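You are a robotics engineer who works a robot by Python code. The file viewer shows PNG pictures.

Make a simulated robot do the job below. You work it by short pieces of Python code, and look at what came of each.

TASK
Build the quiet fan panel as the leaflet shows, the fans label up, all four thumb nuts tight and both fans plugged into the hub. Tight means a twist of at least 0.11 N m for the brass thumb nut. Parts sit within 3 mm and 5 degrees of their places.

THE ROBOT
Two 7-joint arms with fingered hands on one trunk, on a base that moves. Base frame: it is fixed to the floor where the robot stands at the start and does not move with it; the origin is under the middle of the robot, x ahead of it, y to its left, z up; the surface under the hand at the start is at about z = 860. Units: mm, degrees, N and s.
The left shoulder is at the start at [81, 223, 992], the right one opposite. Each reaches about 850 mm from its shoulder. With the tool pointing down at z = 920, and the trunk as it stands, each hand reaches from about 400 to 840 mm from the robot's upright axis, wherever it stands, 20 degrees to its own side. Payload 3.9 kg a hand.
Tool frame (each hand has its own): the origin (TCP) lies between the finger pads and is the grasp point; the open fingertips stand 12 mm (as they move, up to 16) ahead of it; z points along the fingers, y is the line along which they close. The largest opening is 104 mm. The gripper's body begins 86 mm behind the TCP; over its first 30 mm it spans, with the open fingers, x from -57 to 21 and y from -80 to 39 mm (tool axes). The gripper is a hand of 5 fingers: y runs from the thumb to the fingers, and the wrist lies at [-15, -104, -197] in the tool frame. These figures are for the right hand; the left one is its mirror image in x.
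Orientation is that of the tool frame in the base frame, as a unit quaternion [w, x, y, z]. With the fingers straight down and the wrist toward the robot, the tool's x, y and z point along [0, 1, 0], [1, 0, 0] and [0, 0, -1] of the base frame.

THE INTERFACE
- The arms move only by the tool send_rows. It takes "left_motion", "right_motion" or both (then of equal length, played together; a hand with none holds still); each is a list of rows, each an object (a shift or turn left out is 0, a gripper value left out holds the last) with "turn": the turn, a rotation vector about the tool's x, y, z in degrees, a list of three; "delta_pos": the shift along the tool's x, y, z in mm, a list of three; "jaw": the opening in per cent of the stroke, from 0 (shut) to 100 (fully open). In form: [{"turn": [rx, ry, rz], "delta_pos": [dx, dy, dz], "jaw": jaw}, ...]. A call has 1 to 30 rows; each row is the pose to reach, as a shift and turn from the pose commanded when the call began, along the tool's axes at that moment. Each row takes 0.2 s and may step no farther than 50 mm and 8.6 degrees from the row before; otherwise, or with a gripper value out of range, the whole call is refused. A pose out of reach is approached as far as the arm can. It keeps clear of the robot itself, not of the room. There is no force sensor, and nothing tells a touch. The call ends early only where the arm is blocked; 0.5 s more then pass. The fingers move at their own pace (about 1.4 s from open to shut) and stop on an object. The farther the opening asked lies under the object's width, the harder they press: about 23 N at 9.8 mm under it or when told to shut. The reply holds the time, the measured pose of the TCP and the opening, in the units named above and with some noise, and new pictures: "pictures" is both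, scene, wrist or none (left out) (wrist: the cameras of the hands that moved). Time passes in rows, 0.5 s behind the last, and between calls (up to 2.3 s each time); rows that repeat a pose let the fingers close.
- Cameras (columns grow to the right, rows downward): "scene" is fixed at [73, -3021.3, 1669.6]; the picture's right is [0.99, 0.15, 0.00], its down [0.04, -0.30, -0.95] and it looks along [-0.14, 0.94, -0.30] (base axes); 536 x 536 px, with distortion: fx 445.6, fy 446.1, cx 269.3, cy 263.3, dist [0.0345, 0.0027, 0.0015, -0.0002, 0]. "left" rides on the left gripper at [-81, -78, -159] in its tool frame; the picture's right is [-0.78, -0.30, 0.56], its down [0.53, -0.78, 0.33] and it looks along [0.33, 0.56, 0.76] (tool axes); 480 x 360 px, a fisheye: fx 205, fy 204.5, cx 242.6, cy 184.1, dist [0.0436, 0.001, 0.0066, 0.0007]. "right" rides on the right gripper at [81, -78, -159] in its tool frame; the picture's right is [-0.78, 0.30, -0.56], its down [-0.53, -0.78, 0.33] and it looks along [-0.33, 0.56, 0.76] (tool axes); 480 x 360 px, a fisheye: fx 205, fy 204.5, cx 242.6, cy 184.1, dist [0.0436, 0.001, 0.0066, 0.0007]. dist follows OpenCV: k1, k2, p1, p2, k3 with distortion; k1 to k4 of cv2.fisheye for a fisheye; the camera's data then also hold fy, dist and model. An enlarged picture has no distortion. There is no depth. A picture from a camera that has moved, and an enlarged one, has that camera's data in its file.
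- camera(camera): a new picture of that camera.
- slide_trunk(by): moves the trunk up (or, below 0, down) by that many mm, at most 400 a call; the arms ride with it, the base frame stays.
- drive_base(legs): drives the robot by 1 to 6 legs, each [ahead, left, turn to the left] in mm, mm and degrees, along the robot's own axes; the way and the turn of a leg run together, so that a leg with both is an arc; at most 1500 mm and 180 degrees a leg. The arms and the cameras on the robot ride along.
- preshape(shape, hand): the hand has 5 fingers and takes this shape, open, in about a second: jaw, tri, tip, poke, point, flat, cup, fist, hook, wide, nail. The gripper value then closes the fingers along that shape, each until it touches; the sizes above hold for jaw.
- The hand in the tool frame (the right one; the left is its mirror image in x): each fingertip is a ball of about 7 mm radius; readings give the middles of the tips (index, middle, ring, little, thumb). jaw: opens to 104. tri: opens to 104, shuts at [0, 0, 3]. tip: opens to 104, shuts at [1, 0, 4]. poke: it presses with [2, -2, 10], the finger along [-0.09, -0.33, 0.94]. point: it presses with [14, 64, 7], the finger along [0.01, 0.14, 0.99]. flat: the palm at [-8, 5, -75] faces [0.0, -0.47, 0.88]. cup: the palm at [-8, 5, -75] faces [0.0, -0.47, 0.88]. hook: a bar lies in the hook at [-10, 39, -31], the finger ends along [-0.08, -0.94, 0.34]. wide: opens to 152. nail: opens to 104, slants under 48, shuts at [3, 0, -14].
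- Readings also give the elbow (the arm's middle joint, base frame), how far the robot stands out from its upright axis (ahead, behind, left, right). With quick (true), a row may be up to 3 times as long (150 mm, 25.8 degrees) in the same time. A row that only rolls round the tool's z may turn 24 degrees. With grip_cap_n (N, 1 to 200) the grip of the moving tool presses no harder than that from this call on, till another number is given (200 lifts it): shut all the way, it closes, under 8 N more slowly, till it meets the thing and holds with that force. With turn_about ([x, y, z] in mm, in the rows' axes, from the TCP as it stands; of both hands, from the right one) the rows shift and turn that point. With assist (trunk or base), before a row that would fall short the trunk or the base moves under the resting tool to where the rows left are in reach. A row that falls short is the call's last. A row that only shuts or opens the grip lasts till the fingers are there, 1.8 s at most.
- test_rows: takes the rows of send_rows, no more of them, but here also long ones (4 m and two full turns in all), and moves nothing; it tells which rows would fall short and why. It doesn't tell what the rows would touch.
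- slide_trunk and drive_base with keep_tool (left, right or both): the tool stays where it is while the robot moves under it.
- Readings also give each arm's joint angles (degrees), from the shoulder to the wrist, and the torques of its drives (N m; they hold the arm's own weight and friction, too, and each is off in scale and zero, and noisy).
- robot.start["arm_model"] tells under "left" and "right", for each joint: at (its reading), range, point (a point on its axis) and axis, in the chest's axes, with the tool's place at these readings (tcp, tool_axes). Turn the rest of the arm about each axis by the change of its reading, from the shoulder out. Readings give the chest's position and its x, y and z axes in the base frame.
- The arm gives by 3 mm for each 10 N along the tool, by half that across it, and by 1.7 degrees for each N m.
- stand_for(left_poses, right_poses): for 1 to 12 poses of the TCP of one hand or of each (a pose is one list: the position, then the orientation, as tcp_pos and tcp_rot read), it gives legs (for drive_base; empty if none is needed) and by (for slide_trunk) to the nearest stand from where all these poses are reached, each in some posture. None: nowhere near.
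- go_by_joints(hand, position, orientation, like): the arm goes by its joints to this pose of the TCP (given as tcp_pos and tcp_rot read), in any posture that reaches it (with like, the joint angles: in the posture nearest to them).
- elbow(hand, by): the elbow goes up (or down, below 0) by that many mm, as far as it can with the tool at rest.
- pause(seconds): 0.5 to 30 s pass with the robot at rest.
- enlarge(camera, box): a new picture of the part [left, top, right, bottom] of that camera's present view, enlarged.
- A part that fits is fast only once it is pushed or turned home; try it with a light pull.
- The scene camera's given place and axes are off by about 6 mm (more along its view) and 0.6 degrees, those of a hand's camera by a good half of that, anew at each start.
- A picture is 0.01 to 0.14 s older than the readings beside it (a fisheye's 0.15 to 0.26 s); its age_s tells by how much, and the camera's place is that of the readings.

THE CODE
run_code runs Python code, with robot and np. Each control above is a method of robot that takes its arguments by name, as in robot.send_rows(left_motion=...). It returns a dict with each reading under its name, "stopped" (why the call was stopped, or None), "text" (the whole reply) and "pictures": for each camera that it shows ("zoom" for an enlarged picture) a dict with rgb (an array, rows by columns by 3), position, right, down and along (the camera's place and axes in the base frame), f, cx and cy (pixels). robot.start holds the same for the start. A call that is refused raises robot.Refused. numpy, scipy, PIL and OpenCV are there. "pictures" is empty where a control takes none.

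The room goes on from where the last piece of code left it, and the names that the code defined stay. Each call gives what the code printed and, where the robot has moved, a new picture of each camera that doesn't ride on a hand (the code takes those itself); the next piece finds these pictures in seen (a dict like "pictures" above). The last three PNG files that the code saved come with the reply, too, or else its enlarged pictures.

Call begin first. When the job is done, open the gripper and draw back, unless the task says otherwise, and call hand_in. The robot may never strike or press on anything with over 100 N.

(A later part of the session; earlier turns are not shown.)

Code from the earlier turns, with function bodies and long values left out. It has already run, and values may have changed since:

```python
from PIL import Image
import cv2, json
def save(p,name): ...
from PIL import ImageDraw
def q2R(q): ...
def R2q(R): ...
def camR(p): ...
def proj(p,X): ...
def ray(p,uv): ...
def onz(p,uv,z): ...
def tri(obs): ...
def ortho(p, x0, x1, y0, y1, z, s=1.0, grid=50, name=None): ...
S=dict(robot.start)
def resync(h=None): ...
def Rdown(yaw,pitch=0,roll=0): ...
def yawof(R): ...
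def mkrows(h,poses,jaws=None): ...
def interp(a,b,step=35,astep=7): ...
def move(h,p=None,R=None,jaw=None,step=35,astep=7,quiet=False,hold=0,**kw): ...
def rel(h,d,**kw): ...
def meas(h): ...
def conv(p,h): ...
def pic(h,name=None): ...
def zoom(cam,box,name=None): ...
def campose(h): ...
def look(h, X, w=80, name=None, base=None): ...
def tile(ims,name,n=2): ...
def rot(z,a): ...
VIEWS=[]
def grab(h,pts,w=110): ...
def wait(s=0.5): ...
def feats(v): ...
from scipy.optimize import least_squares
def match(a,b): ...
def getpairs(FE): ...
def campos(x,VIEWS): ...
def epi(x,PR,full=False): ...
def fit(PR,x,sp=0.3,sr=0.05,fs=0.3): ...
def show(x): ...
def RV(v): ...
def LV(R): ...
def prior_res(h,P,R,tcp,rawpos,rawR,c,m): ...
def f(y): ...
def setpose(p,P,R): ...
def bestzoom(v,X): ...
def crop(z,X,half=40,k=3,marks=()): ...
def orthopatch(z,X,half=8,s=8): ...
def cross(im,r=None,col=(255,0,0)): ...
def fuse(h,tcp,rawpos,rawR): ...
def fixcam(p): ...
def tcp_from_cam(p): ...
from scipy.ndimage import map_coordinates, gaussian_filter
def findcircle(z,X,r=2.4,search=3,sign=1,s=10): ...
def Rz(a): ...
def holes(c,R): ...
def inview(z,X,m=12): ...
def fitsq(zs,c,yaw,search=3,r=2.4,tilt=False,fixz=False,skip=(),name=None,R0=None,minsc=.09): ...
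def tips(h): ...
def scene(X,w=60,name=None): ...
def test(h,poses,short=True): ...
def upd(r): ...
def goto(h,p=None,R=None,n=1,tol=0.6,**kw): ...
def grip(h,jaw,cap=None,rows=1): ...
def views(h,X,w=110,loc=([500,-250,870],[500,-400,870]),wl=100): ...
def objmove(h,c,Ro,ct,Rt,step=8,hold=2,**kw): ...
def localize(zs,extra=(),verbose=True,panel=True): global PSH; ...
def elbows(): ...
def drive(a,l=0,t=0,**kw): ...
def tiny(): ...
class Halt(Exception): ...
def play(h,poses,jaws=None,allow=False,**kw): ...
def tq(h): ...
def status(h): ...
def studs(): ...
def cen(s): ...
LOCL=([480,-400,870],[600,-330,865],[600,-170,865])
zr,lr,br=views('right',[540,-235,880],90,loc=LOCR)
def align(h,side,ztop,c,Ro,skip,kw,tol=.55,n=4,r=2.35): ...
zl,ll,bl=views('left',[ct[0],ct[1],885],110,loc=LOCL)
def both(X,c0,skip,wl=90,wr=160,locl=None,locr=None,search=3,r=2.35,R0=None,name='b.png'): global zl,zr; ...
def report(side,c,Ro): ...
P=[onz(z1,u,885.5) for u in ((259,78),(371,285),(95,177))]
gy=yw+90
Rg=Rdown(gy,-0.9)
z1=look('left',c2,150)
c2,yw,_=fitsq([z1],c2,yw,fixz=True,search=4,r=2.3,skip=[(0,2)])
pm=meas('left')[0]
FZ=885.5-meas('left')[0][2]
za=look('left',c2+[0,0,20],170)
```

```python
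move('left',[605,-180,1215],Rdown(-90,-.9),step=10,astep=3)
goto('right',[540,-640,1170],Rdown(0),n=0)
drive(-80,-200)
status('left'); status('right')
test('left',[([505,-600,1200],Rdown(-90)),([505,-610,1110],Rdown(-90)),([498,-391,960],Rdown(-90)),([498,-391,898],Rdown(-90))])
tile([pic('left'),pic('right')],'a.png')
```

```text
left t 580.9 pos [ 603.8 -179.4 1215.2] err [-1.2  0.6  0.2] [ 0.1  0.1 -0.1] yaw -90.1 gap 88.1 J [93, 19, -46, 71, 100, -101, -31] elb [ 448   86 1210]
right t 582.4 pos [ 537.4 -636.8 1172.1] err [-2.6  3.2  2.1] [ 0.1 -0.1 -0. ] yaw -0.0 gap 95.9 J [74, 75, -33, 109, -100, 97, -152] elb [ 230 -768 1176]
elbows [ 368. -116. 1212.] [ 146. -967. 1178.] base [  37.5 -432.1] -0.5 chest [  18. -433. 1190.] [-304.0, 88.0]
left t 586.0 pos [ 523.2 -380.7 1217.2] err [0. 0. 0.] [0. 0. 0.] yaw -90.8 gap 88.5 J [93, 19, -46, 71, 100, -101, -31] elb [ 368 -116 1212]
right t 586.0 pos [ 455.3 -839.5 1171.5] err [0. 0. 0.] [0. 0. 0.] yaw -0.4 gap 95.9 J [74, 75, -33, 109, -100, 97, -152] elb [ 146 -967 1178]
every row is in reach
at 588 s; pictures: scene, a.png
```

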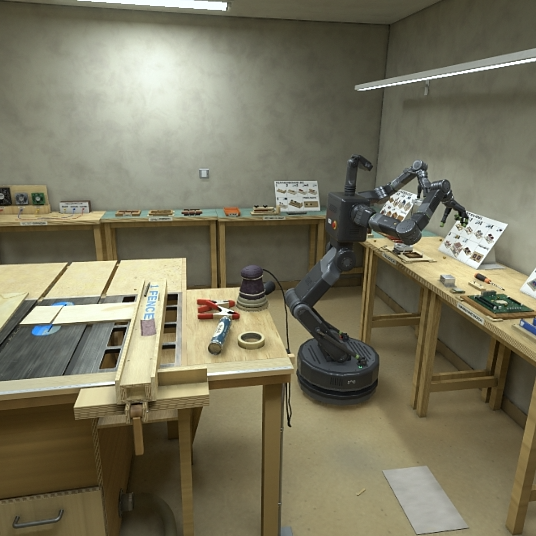

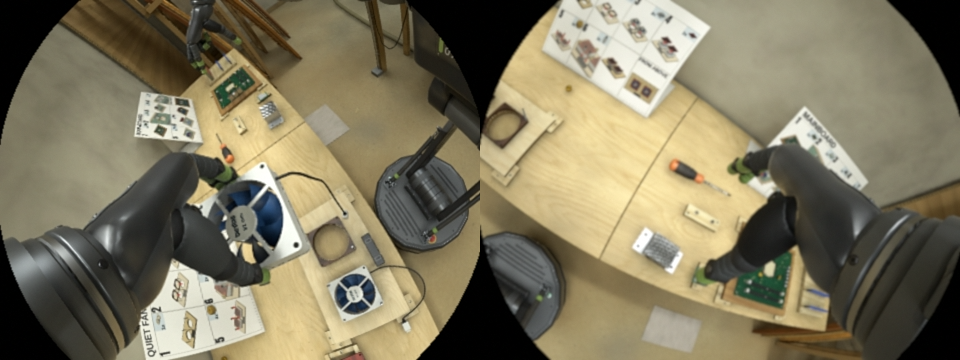

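```python
Rn=Rdown(-90,-.9)
move('left',[520,-590,1200],Rn,step=10,hold=3)
move('left',[520,-590,1135],Rn,step=8)
move('left',[520,-580,1108],Rn,step=4,hold=2)
b0=pic('left')
move('left',[515,-500,1060],Rn,step=5,hold=2)
b1=pic('left'); za=look('left',[430,-580,880],110,base=b1)
tile([b0,b1,za],'a.png',3)
```

```text
left t 594.9 pos [ 519.1 -588.8 1199.6] err [-0.9  1.2 -0.4] [-0.1 -0.2 -0.2] yaw -90.2 gap 87.3 J [102, -5, -63, 51, 102, -83, -28] elb [ 368 -258 1262]
left t 597.5 pos [ 521.  -590.1 1133. ] err [ 1.  -0.1 -2. ] [-0.1 -0.2 -0.2] yaw -90.2 gap 87.3 J [101, 0, -76, 59, 109, -72, -28] elb [ 379 -236 1244]
left t 600.1 pos [ 520.6 -581.  1106.1] err [ 0.6 -1.  -1.9] [ 0.1 -0.1 -0.1] yaw -90.1 gap 87.2 J [99, 2, -80, 63, 110, -68, -28] elb [ 380 -218 1235]
left t 605.2 pos [ 515.6 -498.8 1056.2] err [ 0.6  1.2 -3.8] [-0.  -0.1 -0.1] yaw -90.1 gap 89.3 J [93, 16, -79, 79, 107, -66, -29] elb [ 376 -133 1195]
at 607 s; pictures: scene, a.png
```

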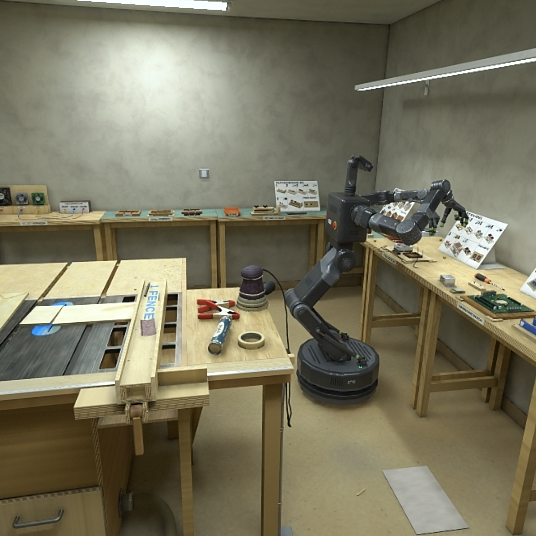

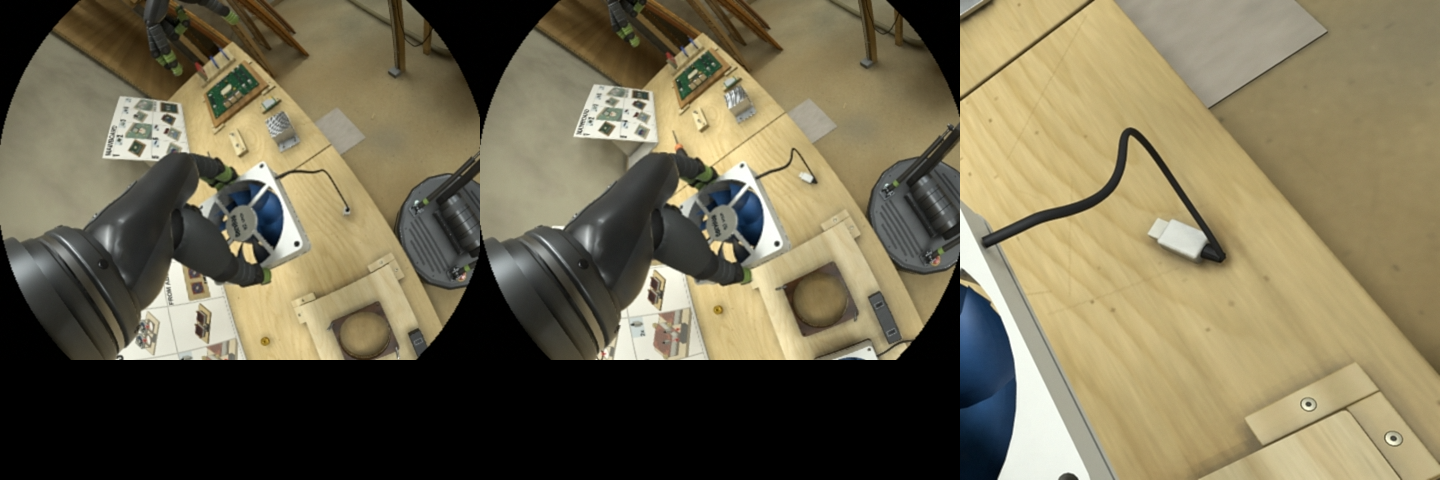

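```python
ct=cen('R')
move('left',[502,-425,975],Rn,step=6)
goto('left',[ct[0],ct[1],947],Rdown(-89.8,-0.9),step=5,n=0)
goto('right',[540,-620,1010],Rdown(25),n=0)
Xg=meas('left')[0]+[0,0,FZ]
KR=dict(wl=160,wr=100,locl=([440,-480,870],[440,-560,865],[600,-520,865]),locr=([470,-480,870],[620,-400,865],[600,-520,865]))
SK=[(0,0)]
c,yw,Ro=both(Xg-[0,0,8],Xg,SK,search=4,r=2.3,**KR); report('R',c,Ro)
tile([zl,zr,pic('right')],'a.png',3)
```

```text
left t 612.9 pos [ 502.2 -425.5  972.9] err [ 0.2 -0.5 -2.1] [-0.  -0.1 -0.3] yaw -90.3 gap 87.6 J [84, 29, -82, 90, 103, -61, -34] elb [ 350  -64 1151]
left t 615.5 pos [ 498.5 -390.8  947.2] err [ 0.5 -0.6  0.2] [ 0.1 -0.1  0.1] yaw -89.7 gap 87.6 J [81, 35, -83, 92, 104, -59, -38] elb [ 333  -38 1145]
right t 618.3 pos [ 538.9 -620.  1009.3] err [-1.1  0.  -0.7] [-0.2  0.2 -0. ] yaw 25.0 gap 95.9 J [64, 48, -50, 109, -118, 79, -153] elb [ 265 -890 1095]
psh [-0.32  0.39 -0.02] [-0.46  0.45 -0.1 ]
c [ 496.98 -389.15  956.03] yaw 0.00 normal [ 0.6  -0.49] res [0.1  0.16 0.14 0.98 0.27 0.14 0.5 ]
holes - studs [[-1.23, 1.37, 34.41], [-1.59, 1.26, 32.84]]
at 626 s; pictures: scene, b.png, a.png
```

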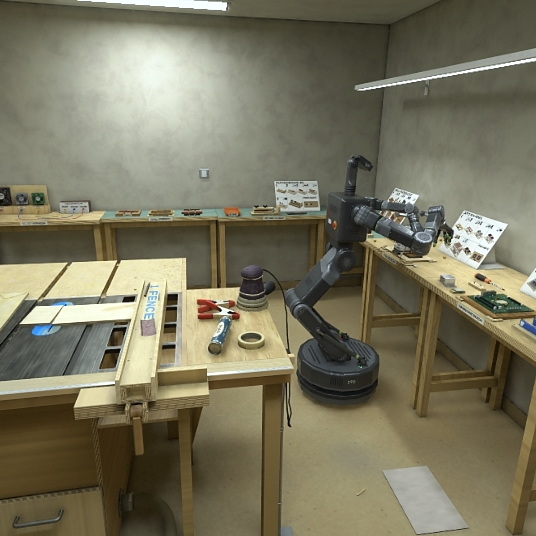

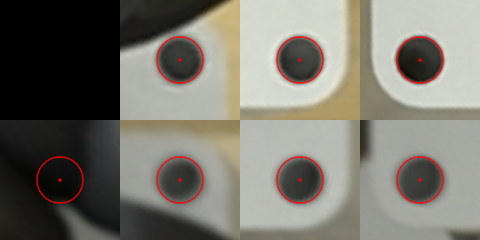

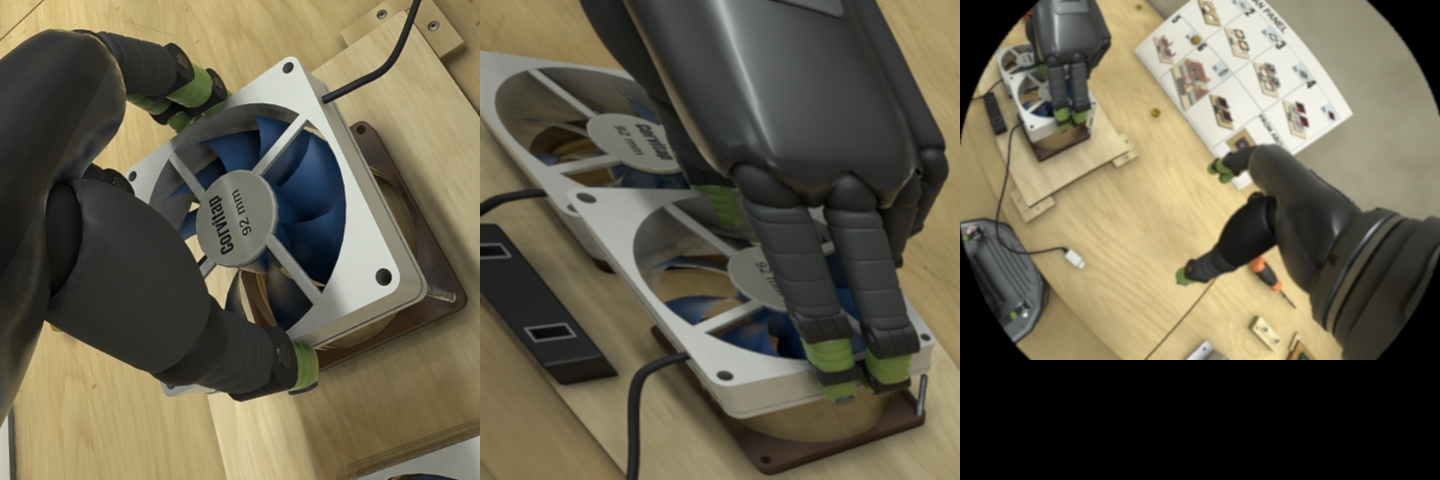

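```python
SK=[(0,0),(1,0)]; PSH=np.array([-0.42,0.5,-0.08])
c,yw,Ro=fitsq([zl,zr],c,0,tilt=True,skip=SK,r=2.3,search=2)
ct=cen('R'); RP=Rz(0.28+PSH[2])
objmove('left',c,Ro,[ct[0],ct[1],950],RP,step=3)
c,yw,Ro=both(c-[0,0,10],[ct[0],ct[1],950],SK,name=None,r=2.3,**KR); d=report('R',c,Ro); tiny()
```

```text
c [ 496.84 -389.04  956.41] yaw 0.13 normal [ 0.29 -1.02] res [0.07 0.03 0.07 0.19 0.02 0.09]
left t 628.7 pos [ 500.5 -390.2  941.5] err [1.2 1.4 0.9] [ 0.  -0.1  0.1] yaw -89.6 gap 86.7 J [80, 35, -83, 92, 104, -58, -39] elb [ 330  -36 1137]
psh [-0.23  0.57 -0.05] [-0.51  0.17 -0.11]
c [ 498.42 -388.72  950.48] yaw -0.16 normal [ 0.19 -0.03] res [0.05 0.07 0.14 0.15 0.06 0.07]
holes - studs [[0.55, 1.81, 28.24], [-0.07, 1.44, 27.92]]
at 634 s; pictures: scene, t.png
```

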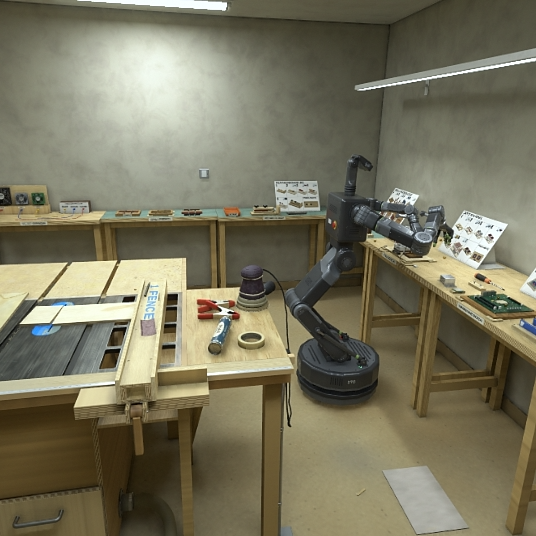

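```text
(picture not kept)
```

```python
objmove('left',c,Ro,[ct[0],ct[1],948.5],RP,hold=1)
rel('left',[0,0,-3.5],step=.7,hold=1)
c,yw,Ro=both(c-[0,0,12],[ct[0],ct[1],946],SK,name=None,r=2.3,**KR); report('R',c,Ro)
tile([zl,zr],'a.png')
```

```text
left t 636.6 pos [ 498.9 -391.4  940.1] err [-0.1  1.8  1.4] [0.1 0.1 0.1] yaw -89.2 gap 86.1 J [80, 35, -83, 93, 103, -58, -38] elb [ 330  -36 1137]
left t 638.4 pos [ 498.8 -393.   934.9] err [-0.2  0.2 -0.3] [0.1 0.1 0.1] yaw -89.2 gap 86.1 J [79, 35, -83, 92, 103, -57, -38] elb [ 327  -36 1132]
psh [-0.39  0.45 -0.06] [-0.29  0.4  -0.06]
c [ 497.57 -390.71  943.08] yaw 0.52 normal [-0.98 -0.07] res [0.16 0.1  0.21 0.29 0.11 0.1 ]
holes - studs [[-0.35, -0.66, 20.02], [0.02, -0.05, 21.34]]
at 644 s; pictures: scene, a.png
```

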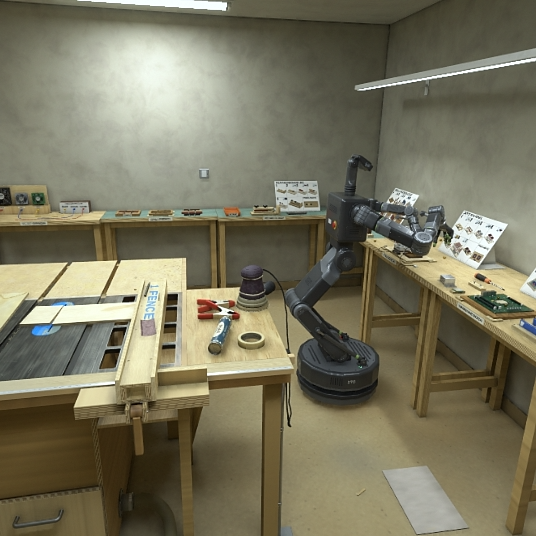

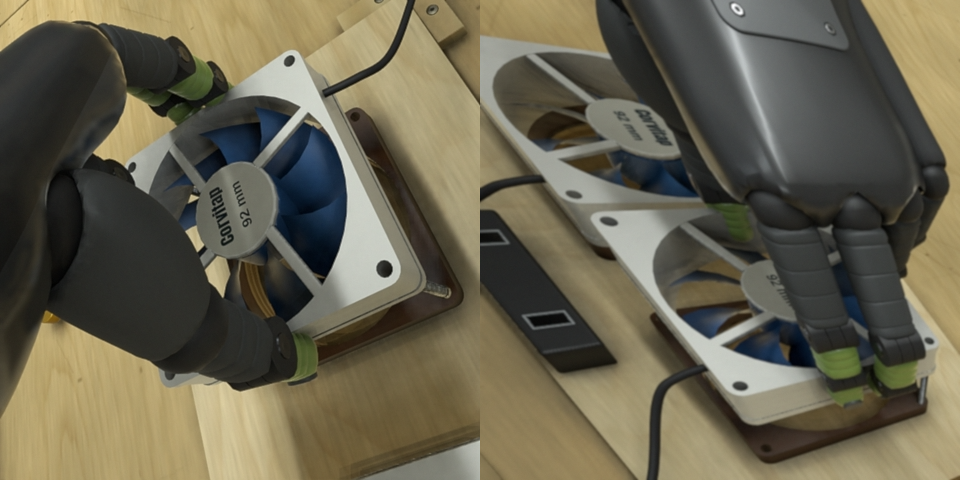

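```python
rel('left',[0.3,0.3,-17],step=2,hold=1); za=look('right',[ct[0],ct[1],915],100)
rel('left',[0,0,-18.5],step=2.5,hold=2); zb=look('right',[ct[0],ct[1],900],100)
grip('left',100); rel('left',[0,0,65],step=12)
goto('left',[540,-200,1020],Rdown(-40),n=0)
c,yw,Ro=both([ct[0],ct[1],900],[ct[0],ct[1],907.4],[(0,1),(0,3),(1,1),(1,3)],name=None,r=2.3,wl=90,wr=100,locl=LOCL,locr=KR['locr'])
tile([za,zb,zl,zr,pic('left'),scene([480,-330,890],60)],'a.png',3)
```

```text
left t 648.5 pos [ 499.7 -391.5  919.7] err [0.4 1.4 1.5] [0.1 0.1 0.1] yaw -89.2 gap 85.9 J [78, 35, -83, 92, 102, -56, -39] elb [ 329  -39 1125]
left t 652.0 pos [ 499.2 -391.3  900.5] err [-0.1  1.6  0.8] [ 0.1 -0.   0.1] yaw -89.2 gap 86.2 J [76, 34, -84, 91, 101, -55, -40] elb [ 327  -38 1115]
left t 654.9 pos [ 499.1 -391.6  900.4] err [-0.2  1.3  0.7] [0.1 0.1 0.1] yaw -89.2 gap 96.9 J [76, 34, -84, 91, 101, -55, -40] elb [ 327  -39 1116]
left t 656.8 pos [ 499.1 -391.7  965. ] err [-0.2  1.2  0.3] [ 0.1 -0.   0.1] yaw -89.2 gap 96.9 J [82, 35, -82, 93, 104, -60, -36] elb [ 333  -35 1146]
left t 659.6 pos [ 536.9 -200.6 1022. ] err [-3.1 -0.6  2. ] [0.1 0.  0.1] yaw -39.9 gap 96.9 J [90, 61, -83, 104, 88, -58, 3] elb [ 234   69 1191]
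psh [-0.15  0.92 -0.08] [-0.59  0.69 -0.18]
c [ 497.54 -390.33  907.57] yaw 0.30 normal [-0.07 -0.07] res [0.31 0.19 0.1  0.43]
at 668 s; pictures: scene, a.png
```

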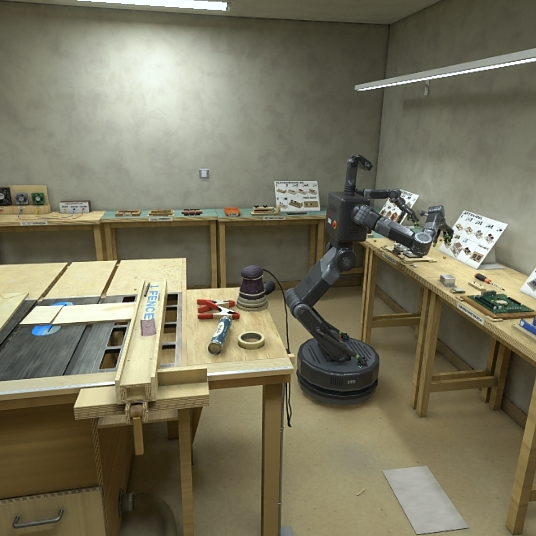

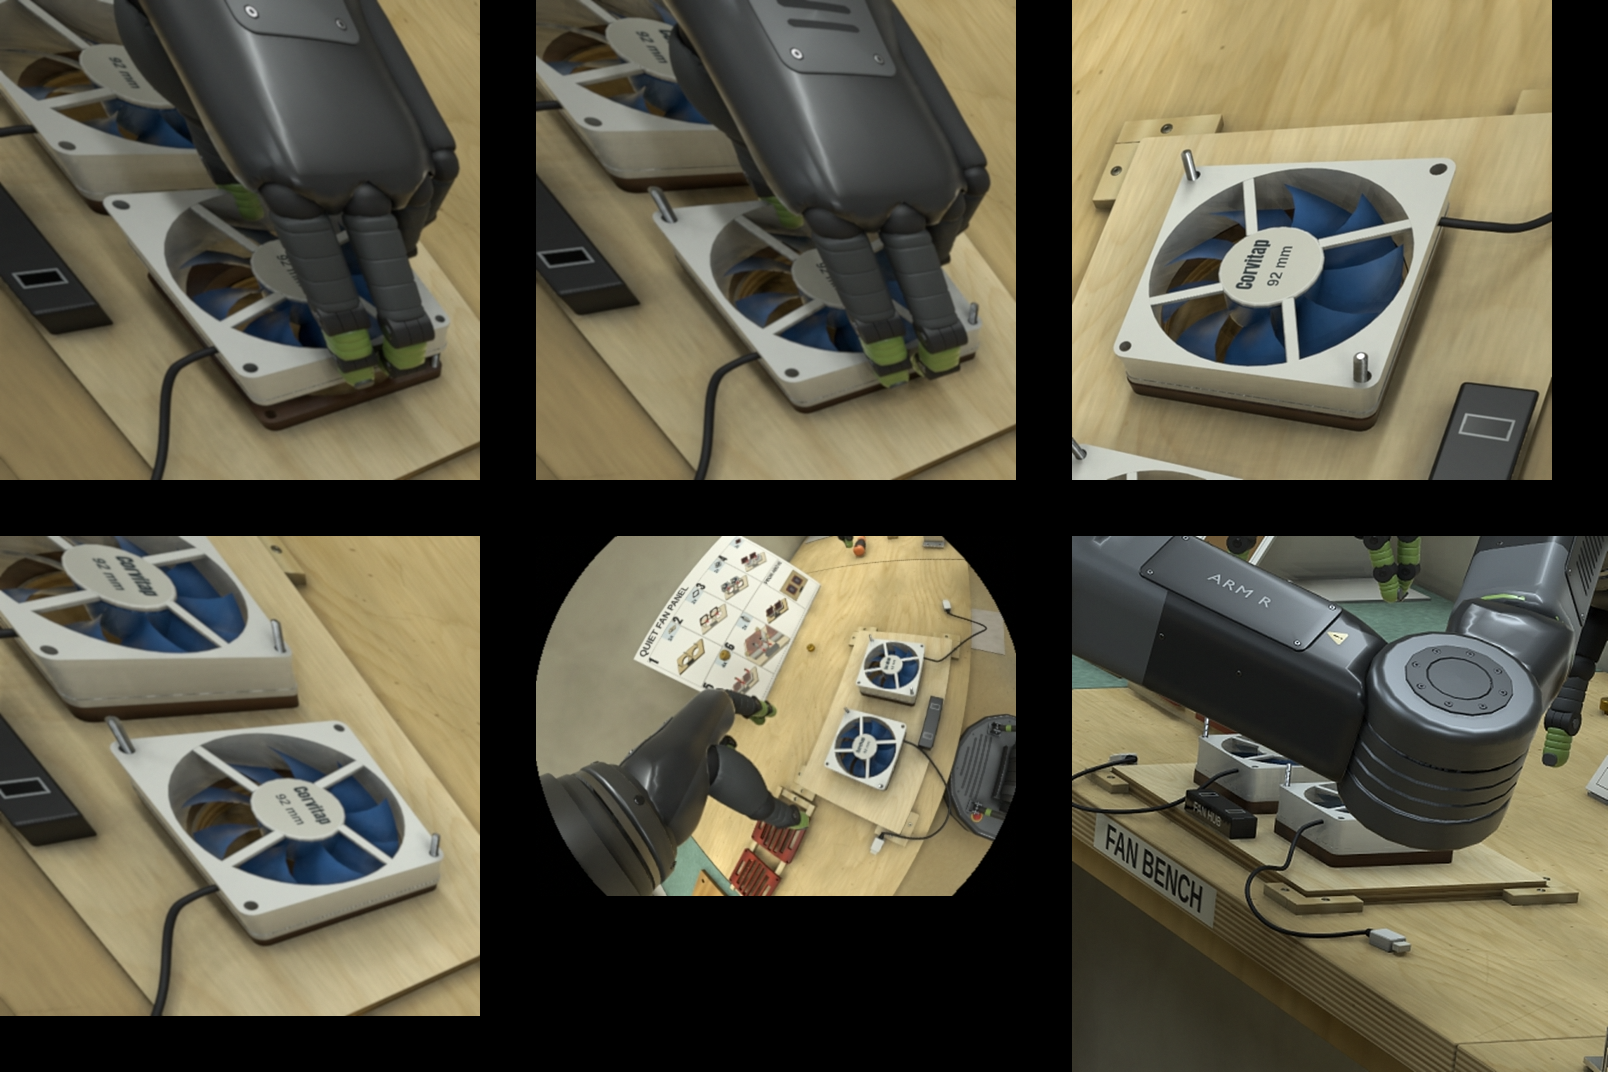

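```python
PSH=np.array([-0.35,0.7,-0.1])
goto('right',[500,-680,1060],Rdown(10),n=0)
goto('left',[560,-150,1040],Rdown(0),n=0)
drive(-10,180)
goto('left',[600,60,1000],Rdown(15),n=0)
b=pic('left'); z1=look('left',[578,-72,878],100,base=b); z2=look('left',[578,45,878],100,base=b); ls=[look('left',P,110,base=b) for P in ([680,-150,865],[480,-120,865])]
localize([z1,z2]+ls,[b]); tile([b,z1,z2],'a.png',3)
ortho(b,500,660,-160,120,876,3.5,20,'b.png')
```

```text
right t 671.7 pos [ 500.4 -680.  1056.3] err [ 0.4  0.  -3.7] [ 0.2 -0.1  0.2] yaw 10.2 gap 95.9 J [65, 57, -44, 118, -116, 88, -140] elb [ 227 -924 1122]
left t 673.8 pos [ 563.3 -149.8 1038. ] err [ 3.3  0.2 -2. ] [-0.3 -0.   0.1] yaw 0.1 gap 96.9 J [94, 60, -85, 106, 66, -70, 49] elb [ 233   66 1201]
elbows [ 219.  245. 1200.] [ 219. -747. 1122.] base [  28.6 -251.2] 0.0 chest [   6. -255. 1194.] [-307.0, 84.0]
left t 678.8 pos [ 600.8   59.5 1002.6] err [ 0.8 -0.5  2.6] [-0.2 -0.2 -0.1] yaw 14.9 gap 96.8 J [90, 54, -87, 94, 58, -71, 59] elb [ 249  225 1189]
loc left inl table 14 panel 0 of 16 shift [ 0.5 -0.2 -0. ] tcp-reading [ 0.6 -0.2  0.3] panel shift [-0.35  0.81 -0.08]
at 682 s; pictures: scene, a.png, b.png
```

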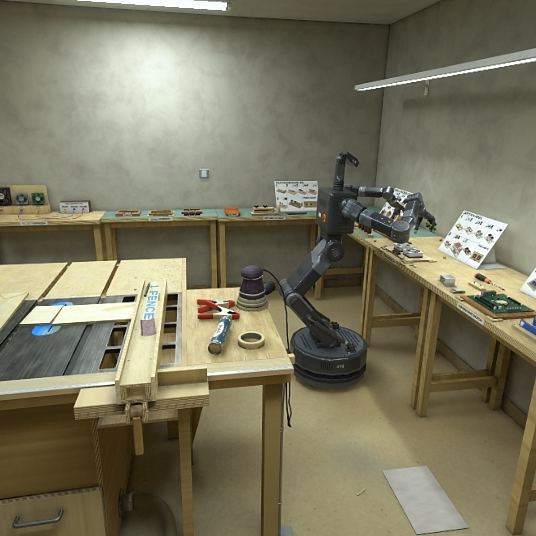

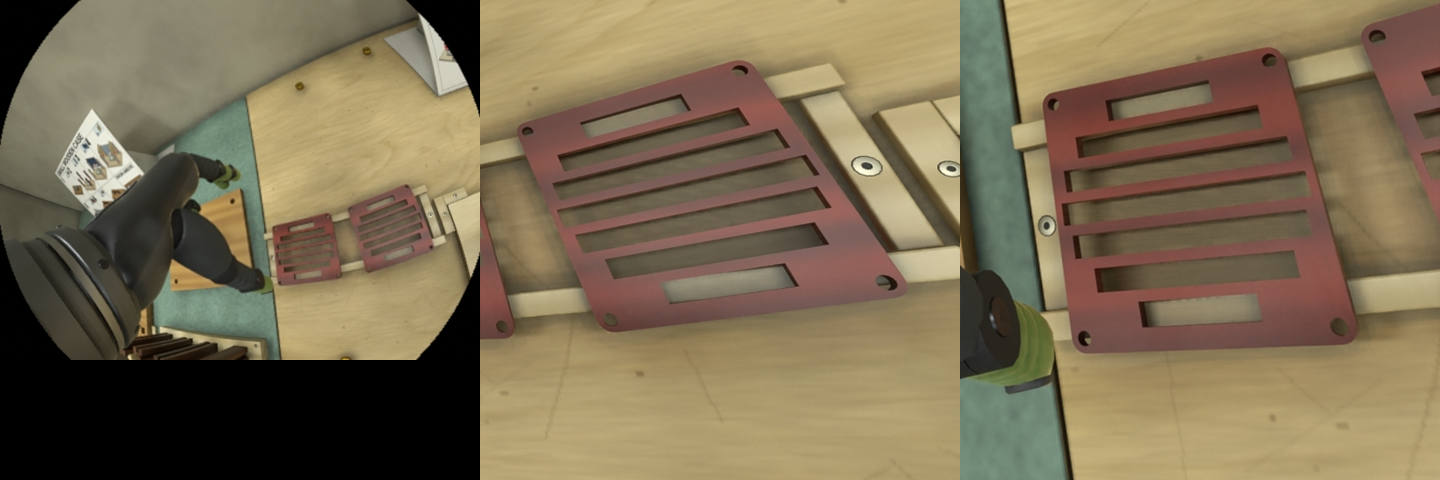

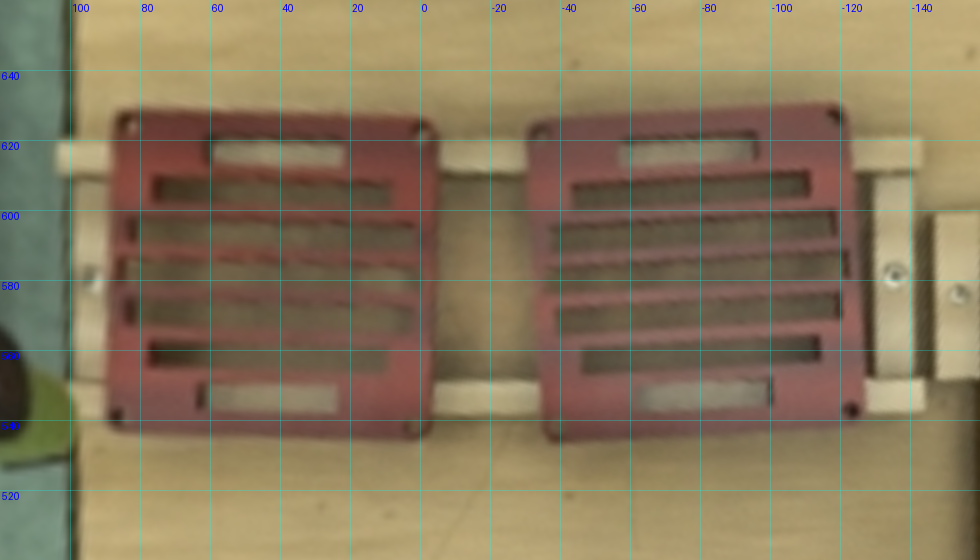

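```python
_fc=findcircle
def findcircle_rgb(z,X,r=2.4,search=3,sign=1,s=10):
    half=r+search+1; im=np.log(orthopatch(z,X,half,s).astype(float)+15); n=im.shape[0]
    a=np.linspace(0,2*np.pi,48,endpoint=False); c0=(n-1)/2
    o=np.arange(-search*s,search*s+1,1.0); U,V=np.meshgrid(c0+o,c0+o)
    yy=V[...,None]+r*s*np.sin(a); xx=U[...,None]+r*s*np.cos(a); tot=0
    for ch in range(3):
        gy,gx=np.gradient(gaussian_filter(im[...,ch],1.5))
        tot=tot+(map_coordinates(gx,[yy,xx],order=1)*np.cos(a)+map_coordinates(gy,[yy,xx],order=1)*np.sin(a))**2
    sc=((tot/3)**.25).mean(-1); i,j=np.unravel_index(gaussian_filter(sc,1).argmax(),sc.shape)
    return np.array([X[0]-o[i]/s,X[1]-o[j]/s,X[2]]),sc[i,j]
findcircle=findcircle_rgb
ca,ya,_=fitsq([z1],[582.5,-78.5,876],3,search=4,r=2.3,minsc=.07)
old=[z for z in (bestzoom(v,ca) for v in (VIEWS[9],VIEWS[10],VIEWS[11])) if z is not None]
ca,ya,_=fitsq([z1]+old,ca,ya,search=3,r=2.3,minsc=.07,name='a.png')
cb,yb,_=fitsq([z2],[582,42.5,ca[2]],-1,search=4,r=2.3,minsc=.07,fixz=True)
def vortho(z,P0,dirh,w,z0,z1_,s=10):
    # picture of the vertical plane through P0 along dirh
    t=(np.arange(int(w*s))+.5)/s-w/2; zs_=z1_-(np.arange(int((z1_-z0)*s))+.5)/s; d=np.array(dirh,float)
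    X=np.stack(np.broadcast_arrays(P0[0]+t[None,:]*d[0],P0[1]+t[None,:]*d[1],zs_[:,None]),-1)
    uv=proj(z,X).astype(np.float32); im=cv2.remap(z['rgb'].astype(np.uint8),uv[...,0],uv[...,1],cv2.INTER_CUBIC)
    I=Image.fromarray(im); dr=ImageDraw.Draw(I,'RGBA')
    for zz in range(int(np.ceil(z0/5)*5),int(z1_),5): dr.line([(0,(z1_-zz)*s),(25,(z1_-zz)*s)],fill=(0,255,255,255)); dr.text((27,(z1_-zz)*s-5),str(zz),fill=(0,0,255,255))
    return np.asarray(I)
P0=ca+Rz(ya)@[0,-46,0]
tile([vortho(z,P0,(Rz(ya)@[1,0,0])[:2],100,855,885,6) for z in old],'b.png',1)
```

```text
c [581.45 -78.42 878.73] yaw 3.39 normal [0. 0.] res [0.11 0.   0.11 0.16]
c [581.61 -78.53 878.58] yaw 3.36 normal [0. 0.] res [0.23 0.13 0.2  0.11 0.5  0.28 0.1  0.14 0.27 0.15 0.1  0.1  0.09 0.12 0.27]
c [580.5   41.55 878.58] yaw -1.59 normal [0. 0.] res [0.01 0.11 0.1  0.04]
at 682 s; pictures: a.png, b.png
```

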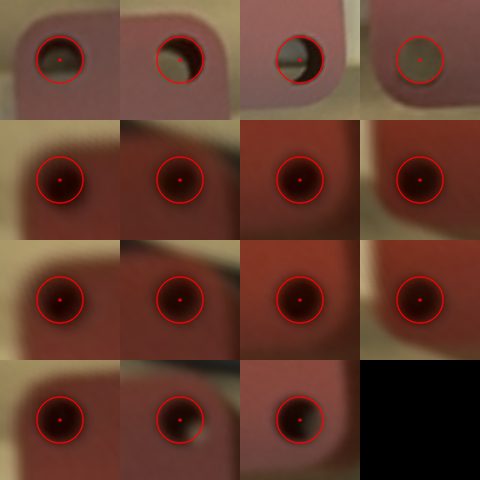

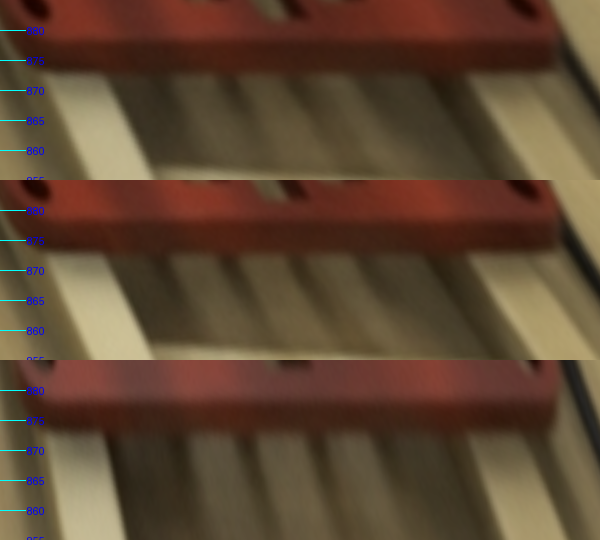

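```python
Rg=Rdown(ya,-0.9)
test('left',[([ca[0],ca[1],930],Rg),([ca[0],ca[1],878],Rg),([ca[0],ca[1],960],Rg),([498,-391,960],Rdown(0)),([498,-391,912],Rdown(0))])
goto('left',[ca[0],ca[1],935],Rg,n=0)
goto('left',[ca[0],ca[1],895],Rg,n=0,step=10)
b=pic('left'); z1=look('left',ca,150,base=b); c2,yw,_=fitsq([z1],ca,ya,fixz=True,search=3,r=2.3,skip=[(0,3)],minsc=.07); print(tips('left')[[0,1,4]],tcp_from_cam(z1)[0])
tile([z1],'a.png',1)
```

```text
every row is in reach
left t 685.8 pos [580.7 -79.2 934.4] err [-0.9 -0.7 -0.6] [ 0.1 -0.   0.2] yaw 3.6 gap 96.8 J [84, 42, -91, 100, 47, -68, 70] elb [ 297  173 1161]
left t 687.6 pos [582.4 -78.4 895.1] err [0.8 0.1 0.1] [ 0.   0.1 -0.3] yaw 3.0 gap 96.8 J [79, 41, -92, 98, 43, -65, 71] elb [ 293  172 1138]
c [582.26 -78.45 878.58] yaw 3.39 normal [0. 0.] res [0.19 0.19 0.2 ]
[[640.3 -84.6 892.4]
 [640.4 -65.9 891.9]
 [523.1 -82.4 893.2]] [582.52335081 -78.31003993 895.05625455]
at 689 s; pictures: scene, a.png
```

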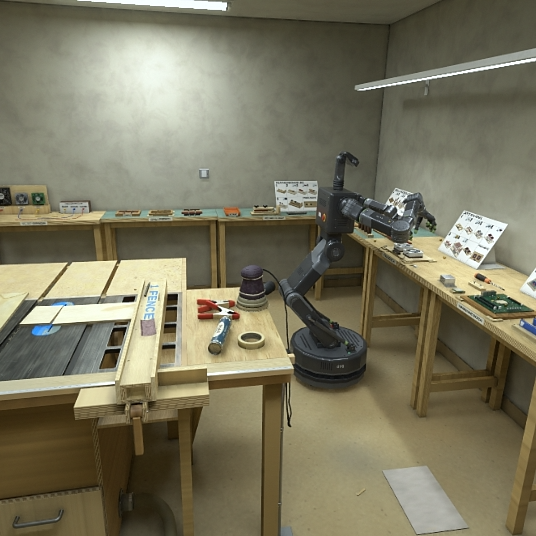

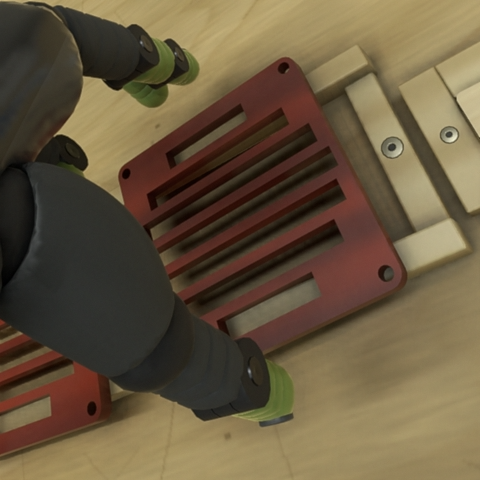

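```python
def settle(h,P,n=3,tol=.5,step=4):
    for i in range(n):
        d=np.array(P,float)-meas(h)[0]
        if i and np.linalg.norm(d)<tol: break
        rel(h,d,step=step,hold=2,quiet=True)
    status(h)
settle('left',[c2[0],c2[1],877.6],tol=.7); print(tips('left')[[0,1,4]])
grip('left',0,12,rows=3); print(S['left_fingertips'],tips('left')[[0,1,4]]); FZ=878.5-meas('left')[0][2]
rel('left',[0,0,15],step=4,hold=1); wait(2); print(S['left_fingertips'])
z1=look('left',ca+[0,0,15],160); fitsq([z1],ca+[0,0,15],ya,tilt=True,search=3,r=2.3,skip=[(0,3)],minsc=.07)
tile([z1,scene(ca+[0,0,15],30)],'a.png')
```

```text
left t 694.3 pos [583.4 -78.5 877.3] err [ 2.5  0.2 -1.1] [ 0.1  0.1 -0.3] yaw 3.0 gap 96.8 J [77, 41, -92, 97, 41, -63, 72] elb [ 297  168 1128]
[[641.3 -84.7 874.5]
 [641.4 -66.  874.1]
 [524.  -82.5 875.5]]
left t 696.0 pos [583.4 -78.5 877.4] err [ 2.5  0.2 -1. ] [ 0.1  0.1 -0.3] yaw 3.0 gap 87.5 J [77, 41, -92, 97, 41, -63, 72] elb [ 297  168 1128]
[[-9.3, 53.1, 3.9], [8.8, 52.9, 4.2], [24.0, -6.7, -59.4], [36.1, -8.1, -64.4], [0.3, -48.8, 3.3]] [[637.  -85.  874.2]
 [635.8 -66.9 873.9]
 [534.7 -80.8 873.5]]
left t 697.7 pos [582.2 -77.3 893.8] err [1.3 1.4 0.4] [ 0.1  0.1 -0.3] yaw 3.0 gap 87.2 J [81, 41, -93, 98, 44, -65, 71] elb [ 297  173 1143]
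[[-9.3, 53.1, 3.9], [8.8, 52.9, 4.2], [24.9, -4.4, -64.9], [37.1, -5.8, -69.9], [0.3, -48.8, 3.3]]
c [574.24 -83.78 911.42] yaw 5.87 normal [9.29 3.3 ] res [0. 0. 0.]
at 703 s; pictures: scene, a.png
```

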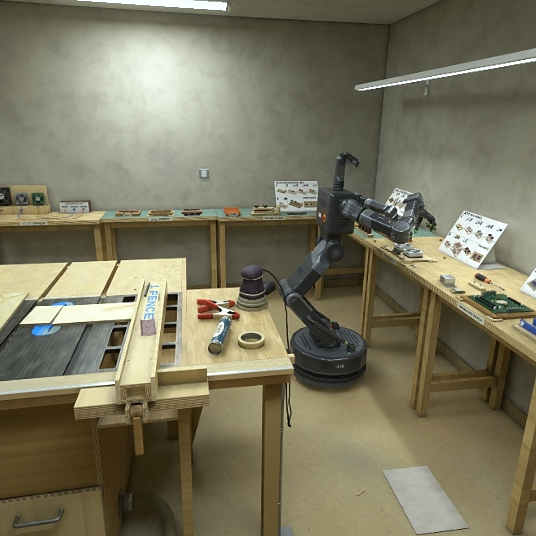

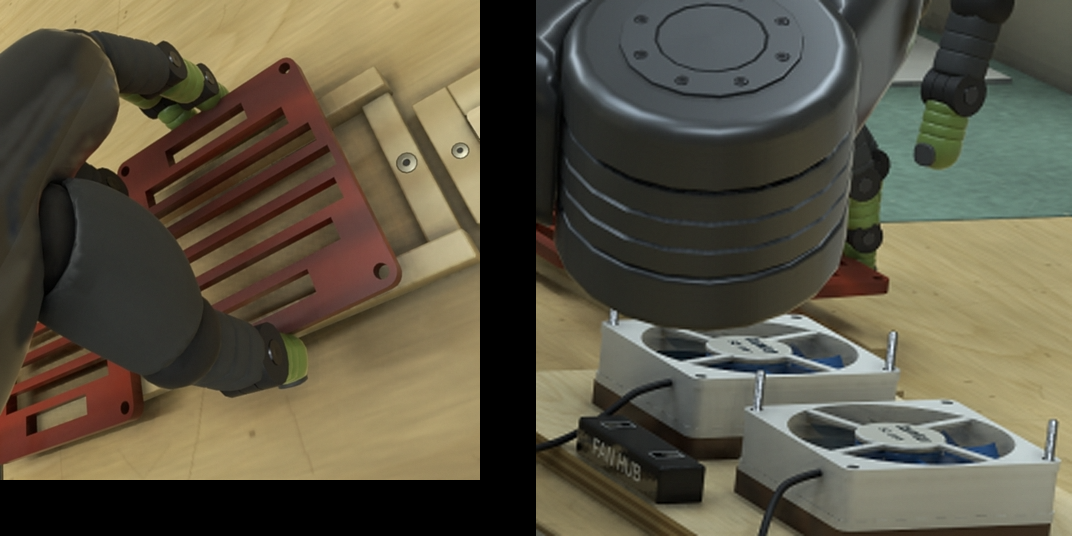

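```python
rel('left',[0,0,60],step=10)
goto('right',[560,-610,1020],Rdown(5),n=0)
ct=cen('R'); Rn=Rdown(0.2,-0.9)
move('left',[ct[0],ct[1],953],Rn,step=12); print(S['left_fingertips'])
goto('left',[ct[0],ct[1],936],Rn,step=5,n=0)
Xg=meas('left')[0]+[0,0,FZ]
KR=dict(wl=160,wr=100,locl=([480,-500,870],[600,-520,865],[620,-400,865]),locr=([470,-480,870],[620,-400,865],[600,-520,865]))
SK=[(0,3),(1,3)]
def both(X,c0,skip,wl=90,wr=160,locl=None,locr=None,search=3,r=2.35,R0=None,name='b.png'):
    global zl,zr
    bl=pic('left'); br=pic('right')
    ll=[look('left',P,100,base=bl) for P in locl]; lr=[look('right',P,100,base=br) for P in locr]
    zl=look('left',X,wl,base=bl); zr=look('right',X,wr,base=br)
    a=localize([zl]+ll,[bl],verbose=False); b=localize([zr]+lr,[br],verbose=False)
    print('psh',a,np.round(zl['psh'],2),b,np.round(zr['psh'],2))
    return fitsq([zl,zr],c0,0.3,search=search,tilt=True,skip=skip,name=name,r=r,R0=R0,minsc=.07)
c,yw,Ro=both(Xg-[0,0,4],Xg,SK,search=4,r=2.3,**KR); report('R',c,Ro)
tile([zl,zr],'a.png',2)
```

```text
left t 706.3 pos [582.7 -77.6 952.7] err [ 1.8  1.1 -0.7] [ 0.2  0.1 -0.3] yaw 3.0 gap 87.2 J [86, 42, -90, 101, 50, -70, 68] elb [ 296  177 1168]
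right t 709.1 pos [ 564.7 -606.1 1020.1] err [4.7 3.9 0.1] [-0.  -0.2  0.1] yaw 5.1 gap 95.9 J [61, 60, -44, 98, -117, 76, -155] elb [ 201 -755 1118]
left t 716.1 pos [ 499.2 -388.   953.9] err [1.1 2.1 0.9] [0.1 0.1 0. ] yaw 0.2 gap 88.1 J [85, -3, -91, 86, 46, -89, 90] elb [ 368  -68 1160]
[[-9.5, 51.9, 4.1], [9.5, 51.5, 3.5], [24.9, -4.4, -64.9], [36.8, -5.0, -69.7], [-0.2, -49.8, 2.3]]
left t 717.9 pos [ 498.  -390.5  934.4] err [-0.1 -0.4 -1.6] [0.1 0.1 0. ] yaw 0.2 gap 88.1 J [83, -3, -92, 85, 44, -87, 91] elb [ 365  -74 1146]
psh 45 [-0.32  0.48 -0.17] 33 [-0.3   0.51 -0.08]
c [ 500.95 -390.16  932.67] yaw -1.52 normal [-4.42 -0.77] res [0.61 0.47 0.34 1.94 1.32 1.14]
holes - studs [[4.77, 1.19, 7.73], [2.45, -0.99, 12.8]]
at 723 s; pictures: scene, b.png, a.png
```

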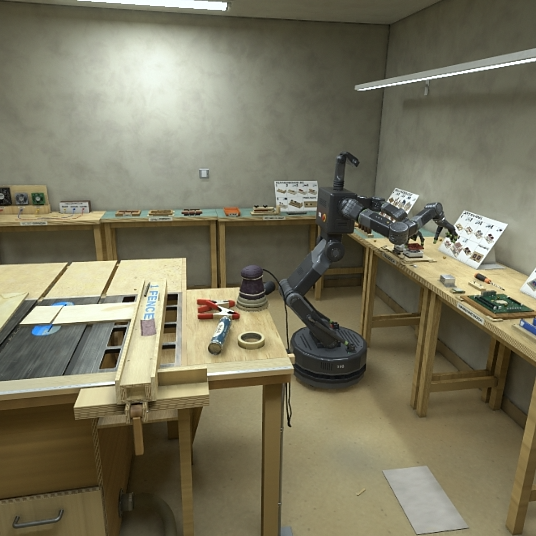

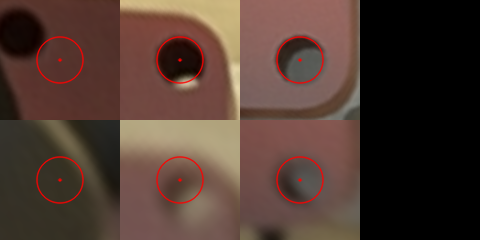

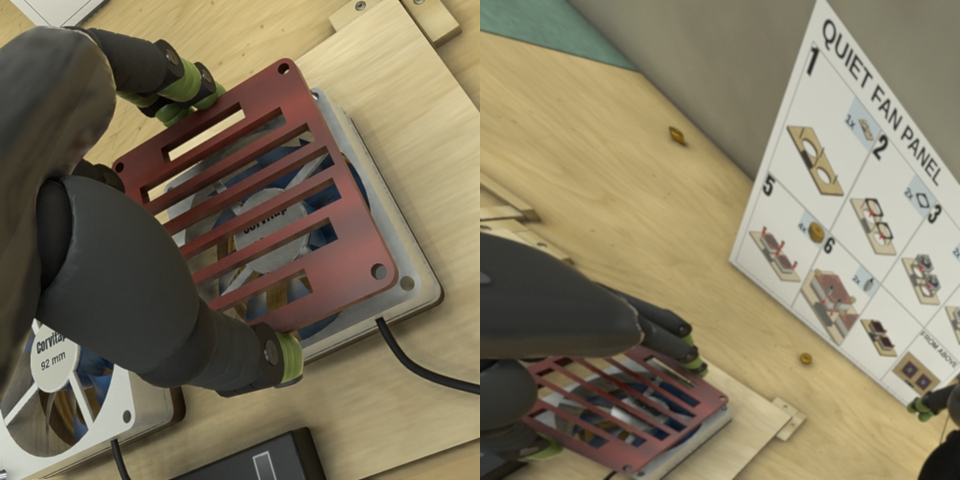

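```python
rel('left',[0,0,6],step=3)
goto('right',[540,-570,1020],Rdown(15,0,20),n=0)
Xg=meas('left')[0]+[0,0,FZ]
bl=pic('left'); br=pic('right'); zl=look('left',Xg,160,base=bl); zr=look('right',Xg,90,base=br)
tile([zl,zr,br],'a.png',3)
```

```text
left t 726.1 pos [ 497.6 -390.9  940.8] err [-0.5 -0.8 -1.2] [0.1 0.1 0. ] yaw 0.2 gap 88.4 J [83, -3, -91, 85, 44, -88, 90] elb [ 366  -73 1151]
right t 727.6 pos [ 538.2 -571.3 1021.6] err [-1.8 -1.3  1.6] [ 0.   0.  -0.1] yaw 14.9 gap 95.9 J [54, 63, -37, 94, -92, 69, -166] elb [ 180 -763 1110]
at 730 s; pictures: scene, a.png
```

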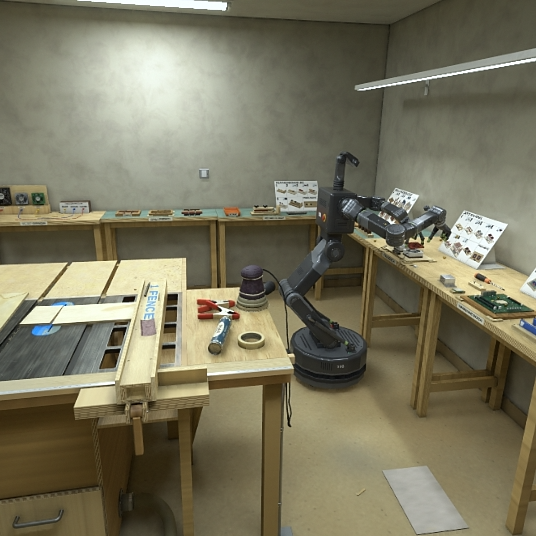

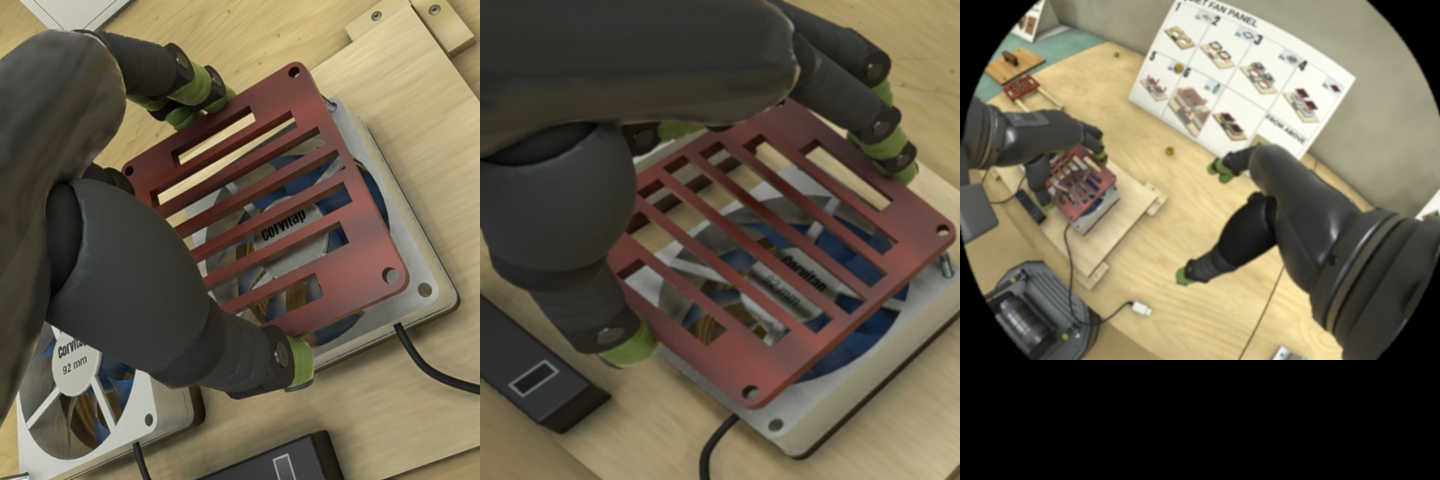

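```python
def pnp_sq(obs,c,R):
    # obs: (picture, hole index, pixel)
    c=np.array(c,float)
    def f(w):
        H=holes(c+w[:3],RV(w[3:])@R); return np.concatenate([np.cross(H[k]-z['position'],ray(z,u)) for z,k,u in obs])
    w=least_squares(f,np.zeros(6),x_scale=[1,1,1,.02,.02,.02]).x; print('pnp res',np.round(np.linalg.norm(f(w).reshape(-1,3),axis=1),2))
    return c+w[:3],RV(w[3:])@R
c,Ro=pnp_sq([(zl,0,(129,171)),(zl,1,(294,72)),(zl,2,(391,274)),(zr,1,(943-480,231)),(zr,2,(751-480,392))],Xg,np.eye(3)); print(c,np.degrees(Ro[:2,2]))
SK=[(0,3),(1,3),(1,0)]; KR['wr']=90
c,yw,Ro=both(Xg,c,SK,search=2,r=2.3,R0=Ro,**KR); report('R',c,Ro)
```

```text
pnp res [0.48 0.74 1.14 1.19 0.88]
[ 500.81010723 -390.44593514  941.45011858] [-2.70812778 -5.76044684]
psh 57 [-0.37  0.4  -0.11] 44 [-0.54  0.34 -0.04]
c [ 499.53 -391.29  944.57] yaw -0.33 normal [-1.84 -5.55] res [0.07 0.18 0.12 0.27 0.09]
holes - studs [[2.5, 1.34, 24.86], [1.71, 0.63, 19.48]]
at 737 s; pictures: b.png
```

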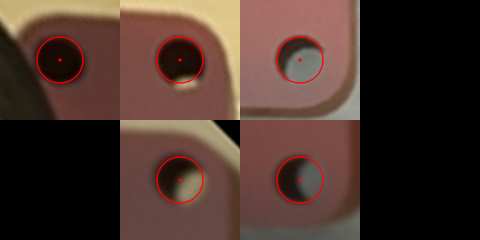

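```python
PSH=np.array([-0.42,0.4,-0.08]); ct=cen('R'); RP=Rz(0.28+PSH[2])
objmove('left',c,Ro,[ct[0],ct[1],936],RP,step=3,astep=1.5)
c,yw,Ro=both(c-[0,0,10],[ct[0],ct[1],936],SK,r=2.3,**KR); d=report('R',c,Ro)
objmove('left',c,Ro,[ct[0],ct[1],931],RP,step=3,astep=1.5)
c,yw,Ro=both(c-[0,0,5],[ct[0],ct[1],931],SK,r=2.3,**KR); d=report('R',c,Ro); print(S['left_fingertips'])
tile([zl,zr],'a.png',2)
```

```text
left t 740.2 pos [ 496.2 -389.7  931.4] err [-0.4 -0.1 -2.1] [-0.   0.1 -0.1] yaw 0.5 gap 88.4 J [82, 0, -91, 88, 44, -84, 93] elb [ 365  -49 1138]
psh 57 [-0.53  0.48 -0.1 ] 40 [-0.46  0.27 -0.06]
c [ 498.38 -391.06  935.53] yaw 0.26 normal [-0.16 -0.93] res [0.11 0.1  0.11 0.19 0.08]
holes - studs [[0.34, -0.53, 13.67], [0.32, -0.3, 12.58]]
left t 748.5 pos [ 495.5 -388.8  925.8] err [-0.8  0.3 -3.1] [-0.1  0.2  0. ] yaw 0.6 gap 86.1 J [81, 0, -90, 88, 44, -83, 94] elb [ 365  -49 1136]
psh 67 [-0.44  0.57 -0.14] 42 [-0.4   0.3  -0.07]
c [ 497.72 -390.63  930.23] yaw 0.15 normal [0.05 0.09] res [0.1  0.07 0.09 0.21 0.1 ]
holes - studs [[-0.29, -0.26, 7.81], [-0.45, -0.18, 7.86]]
[[-8.9, 52.5, 3.8], [9.2, 51.2, 5.0], [24.9, -4.4, -64.9], [36.8, -5.0, -69.7], [0.5, -50.9, 3.1]]
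at 754 s; pictures: scene, b.png, a.png
```

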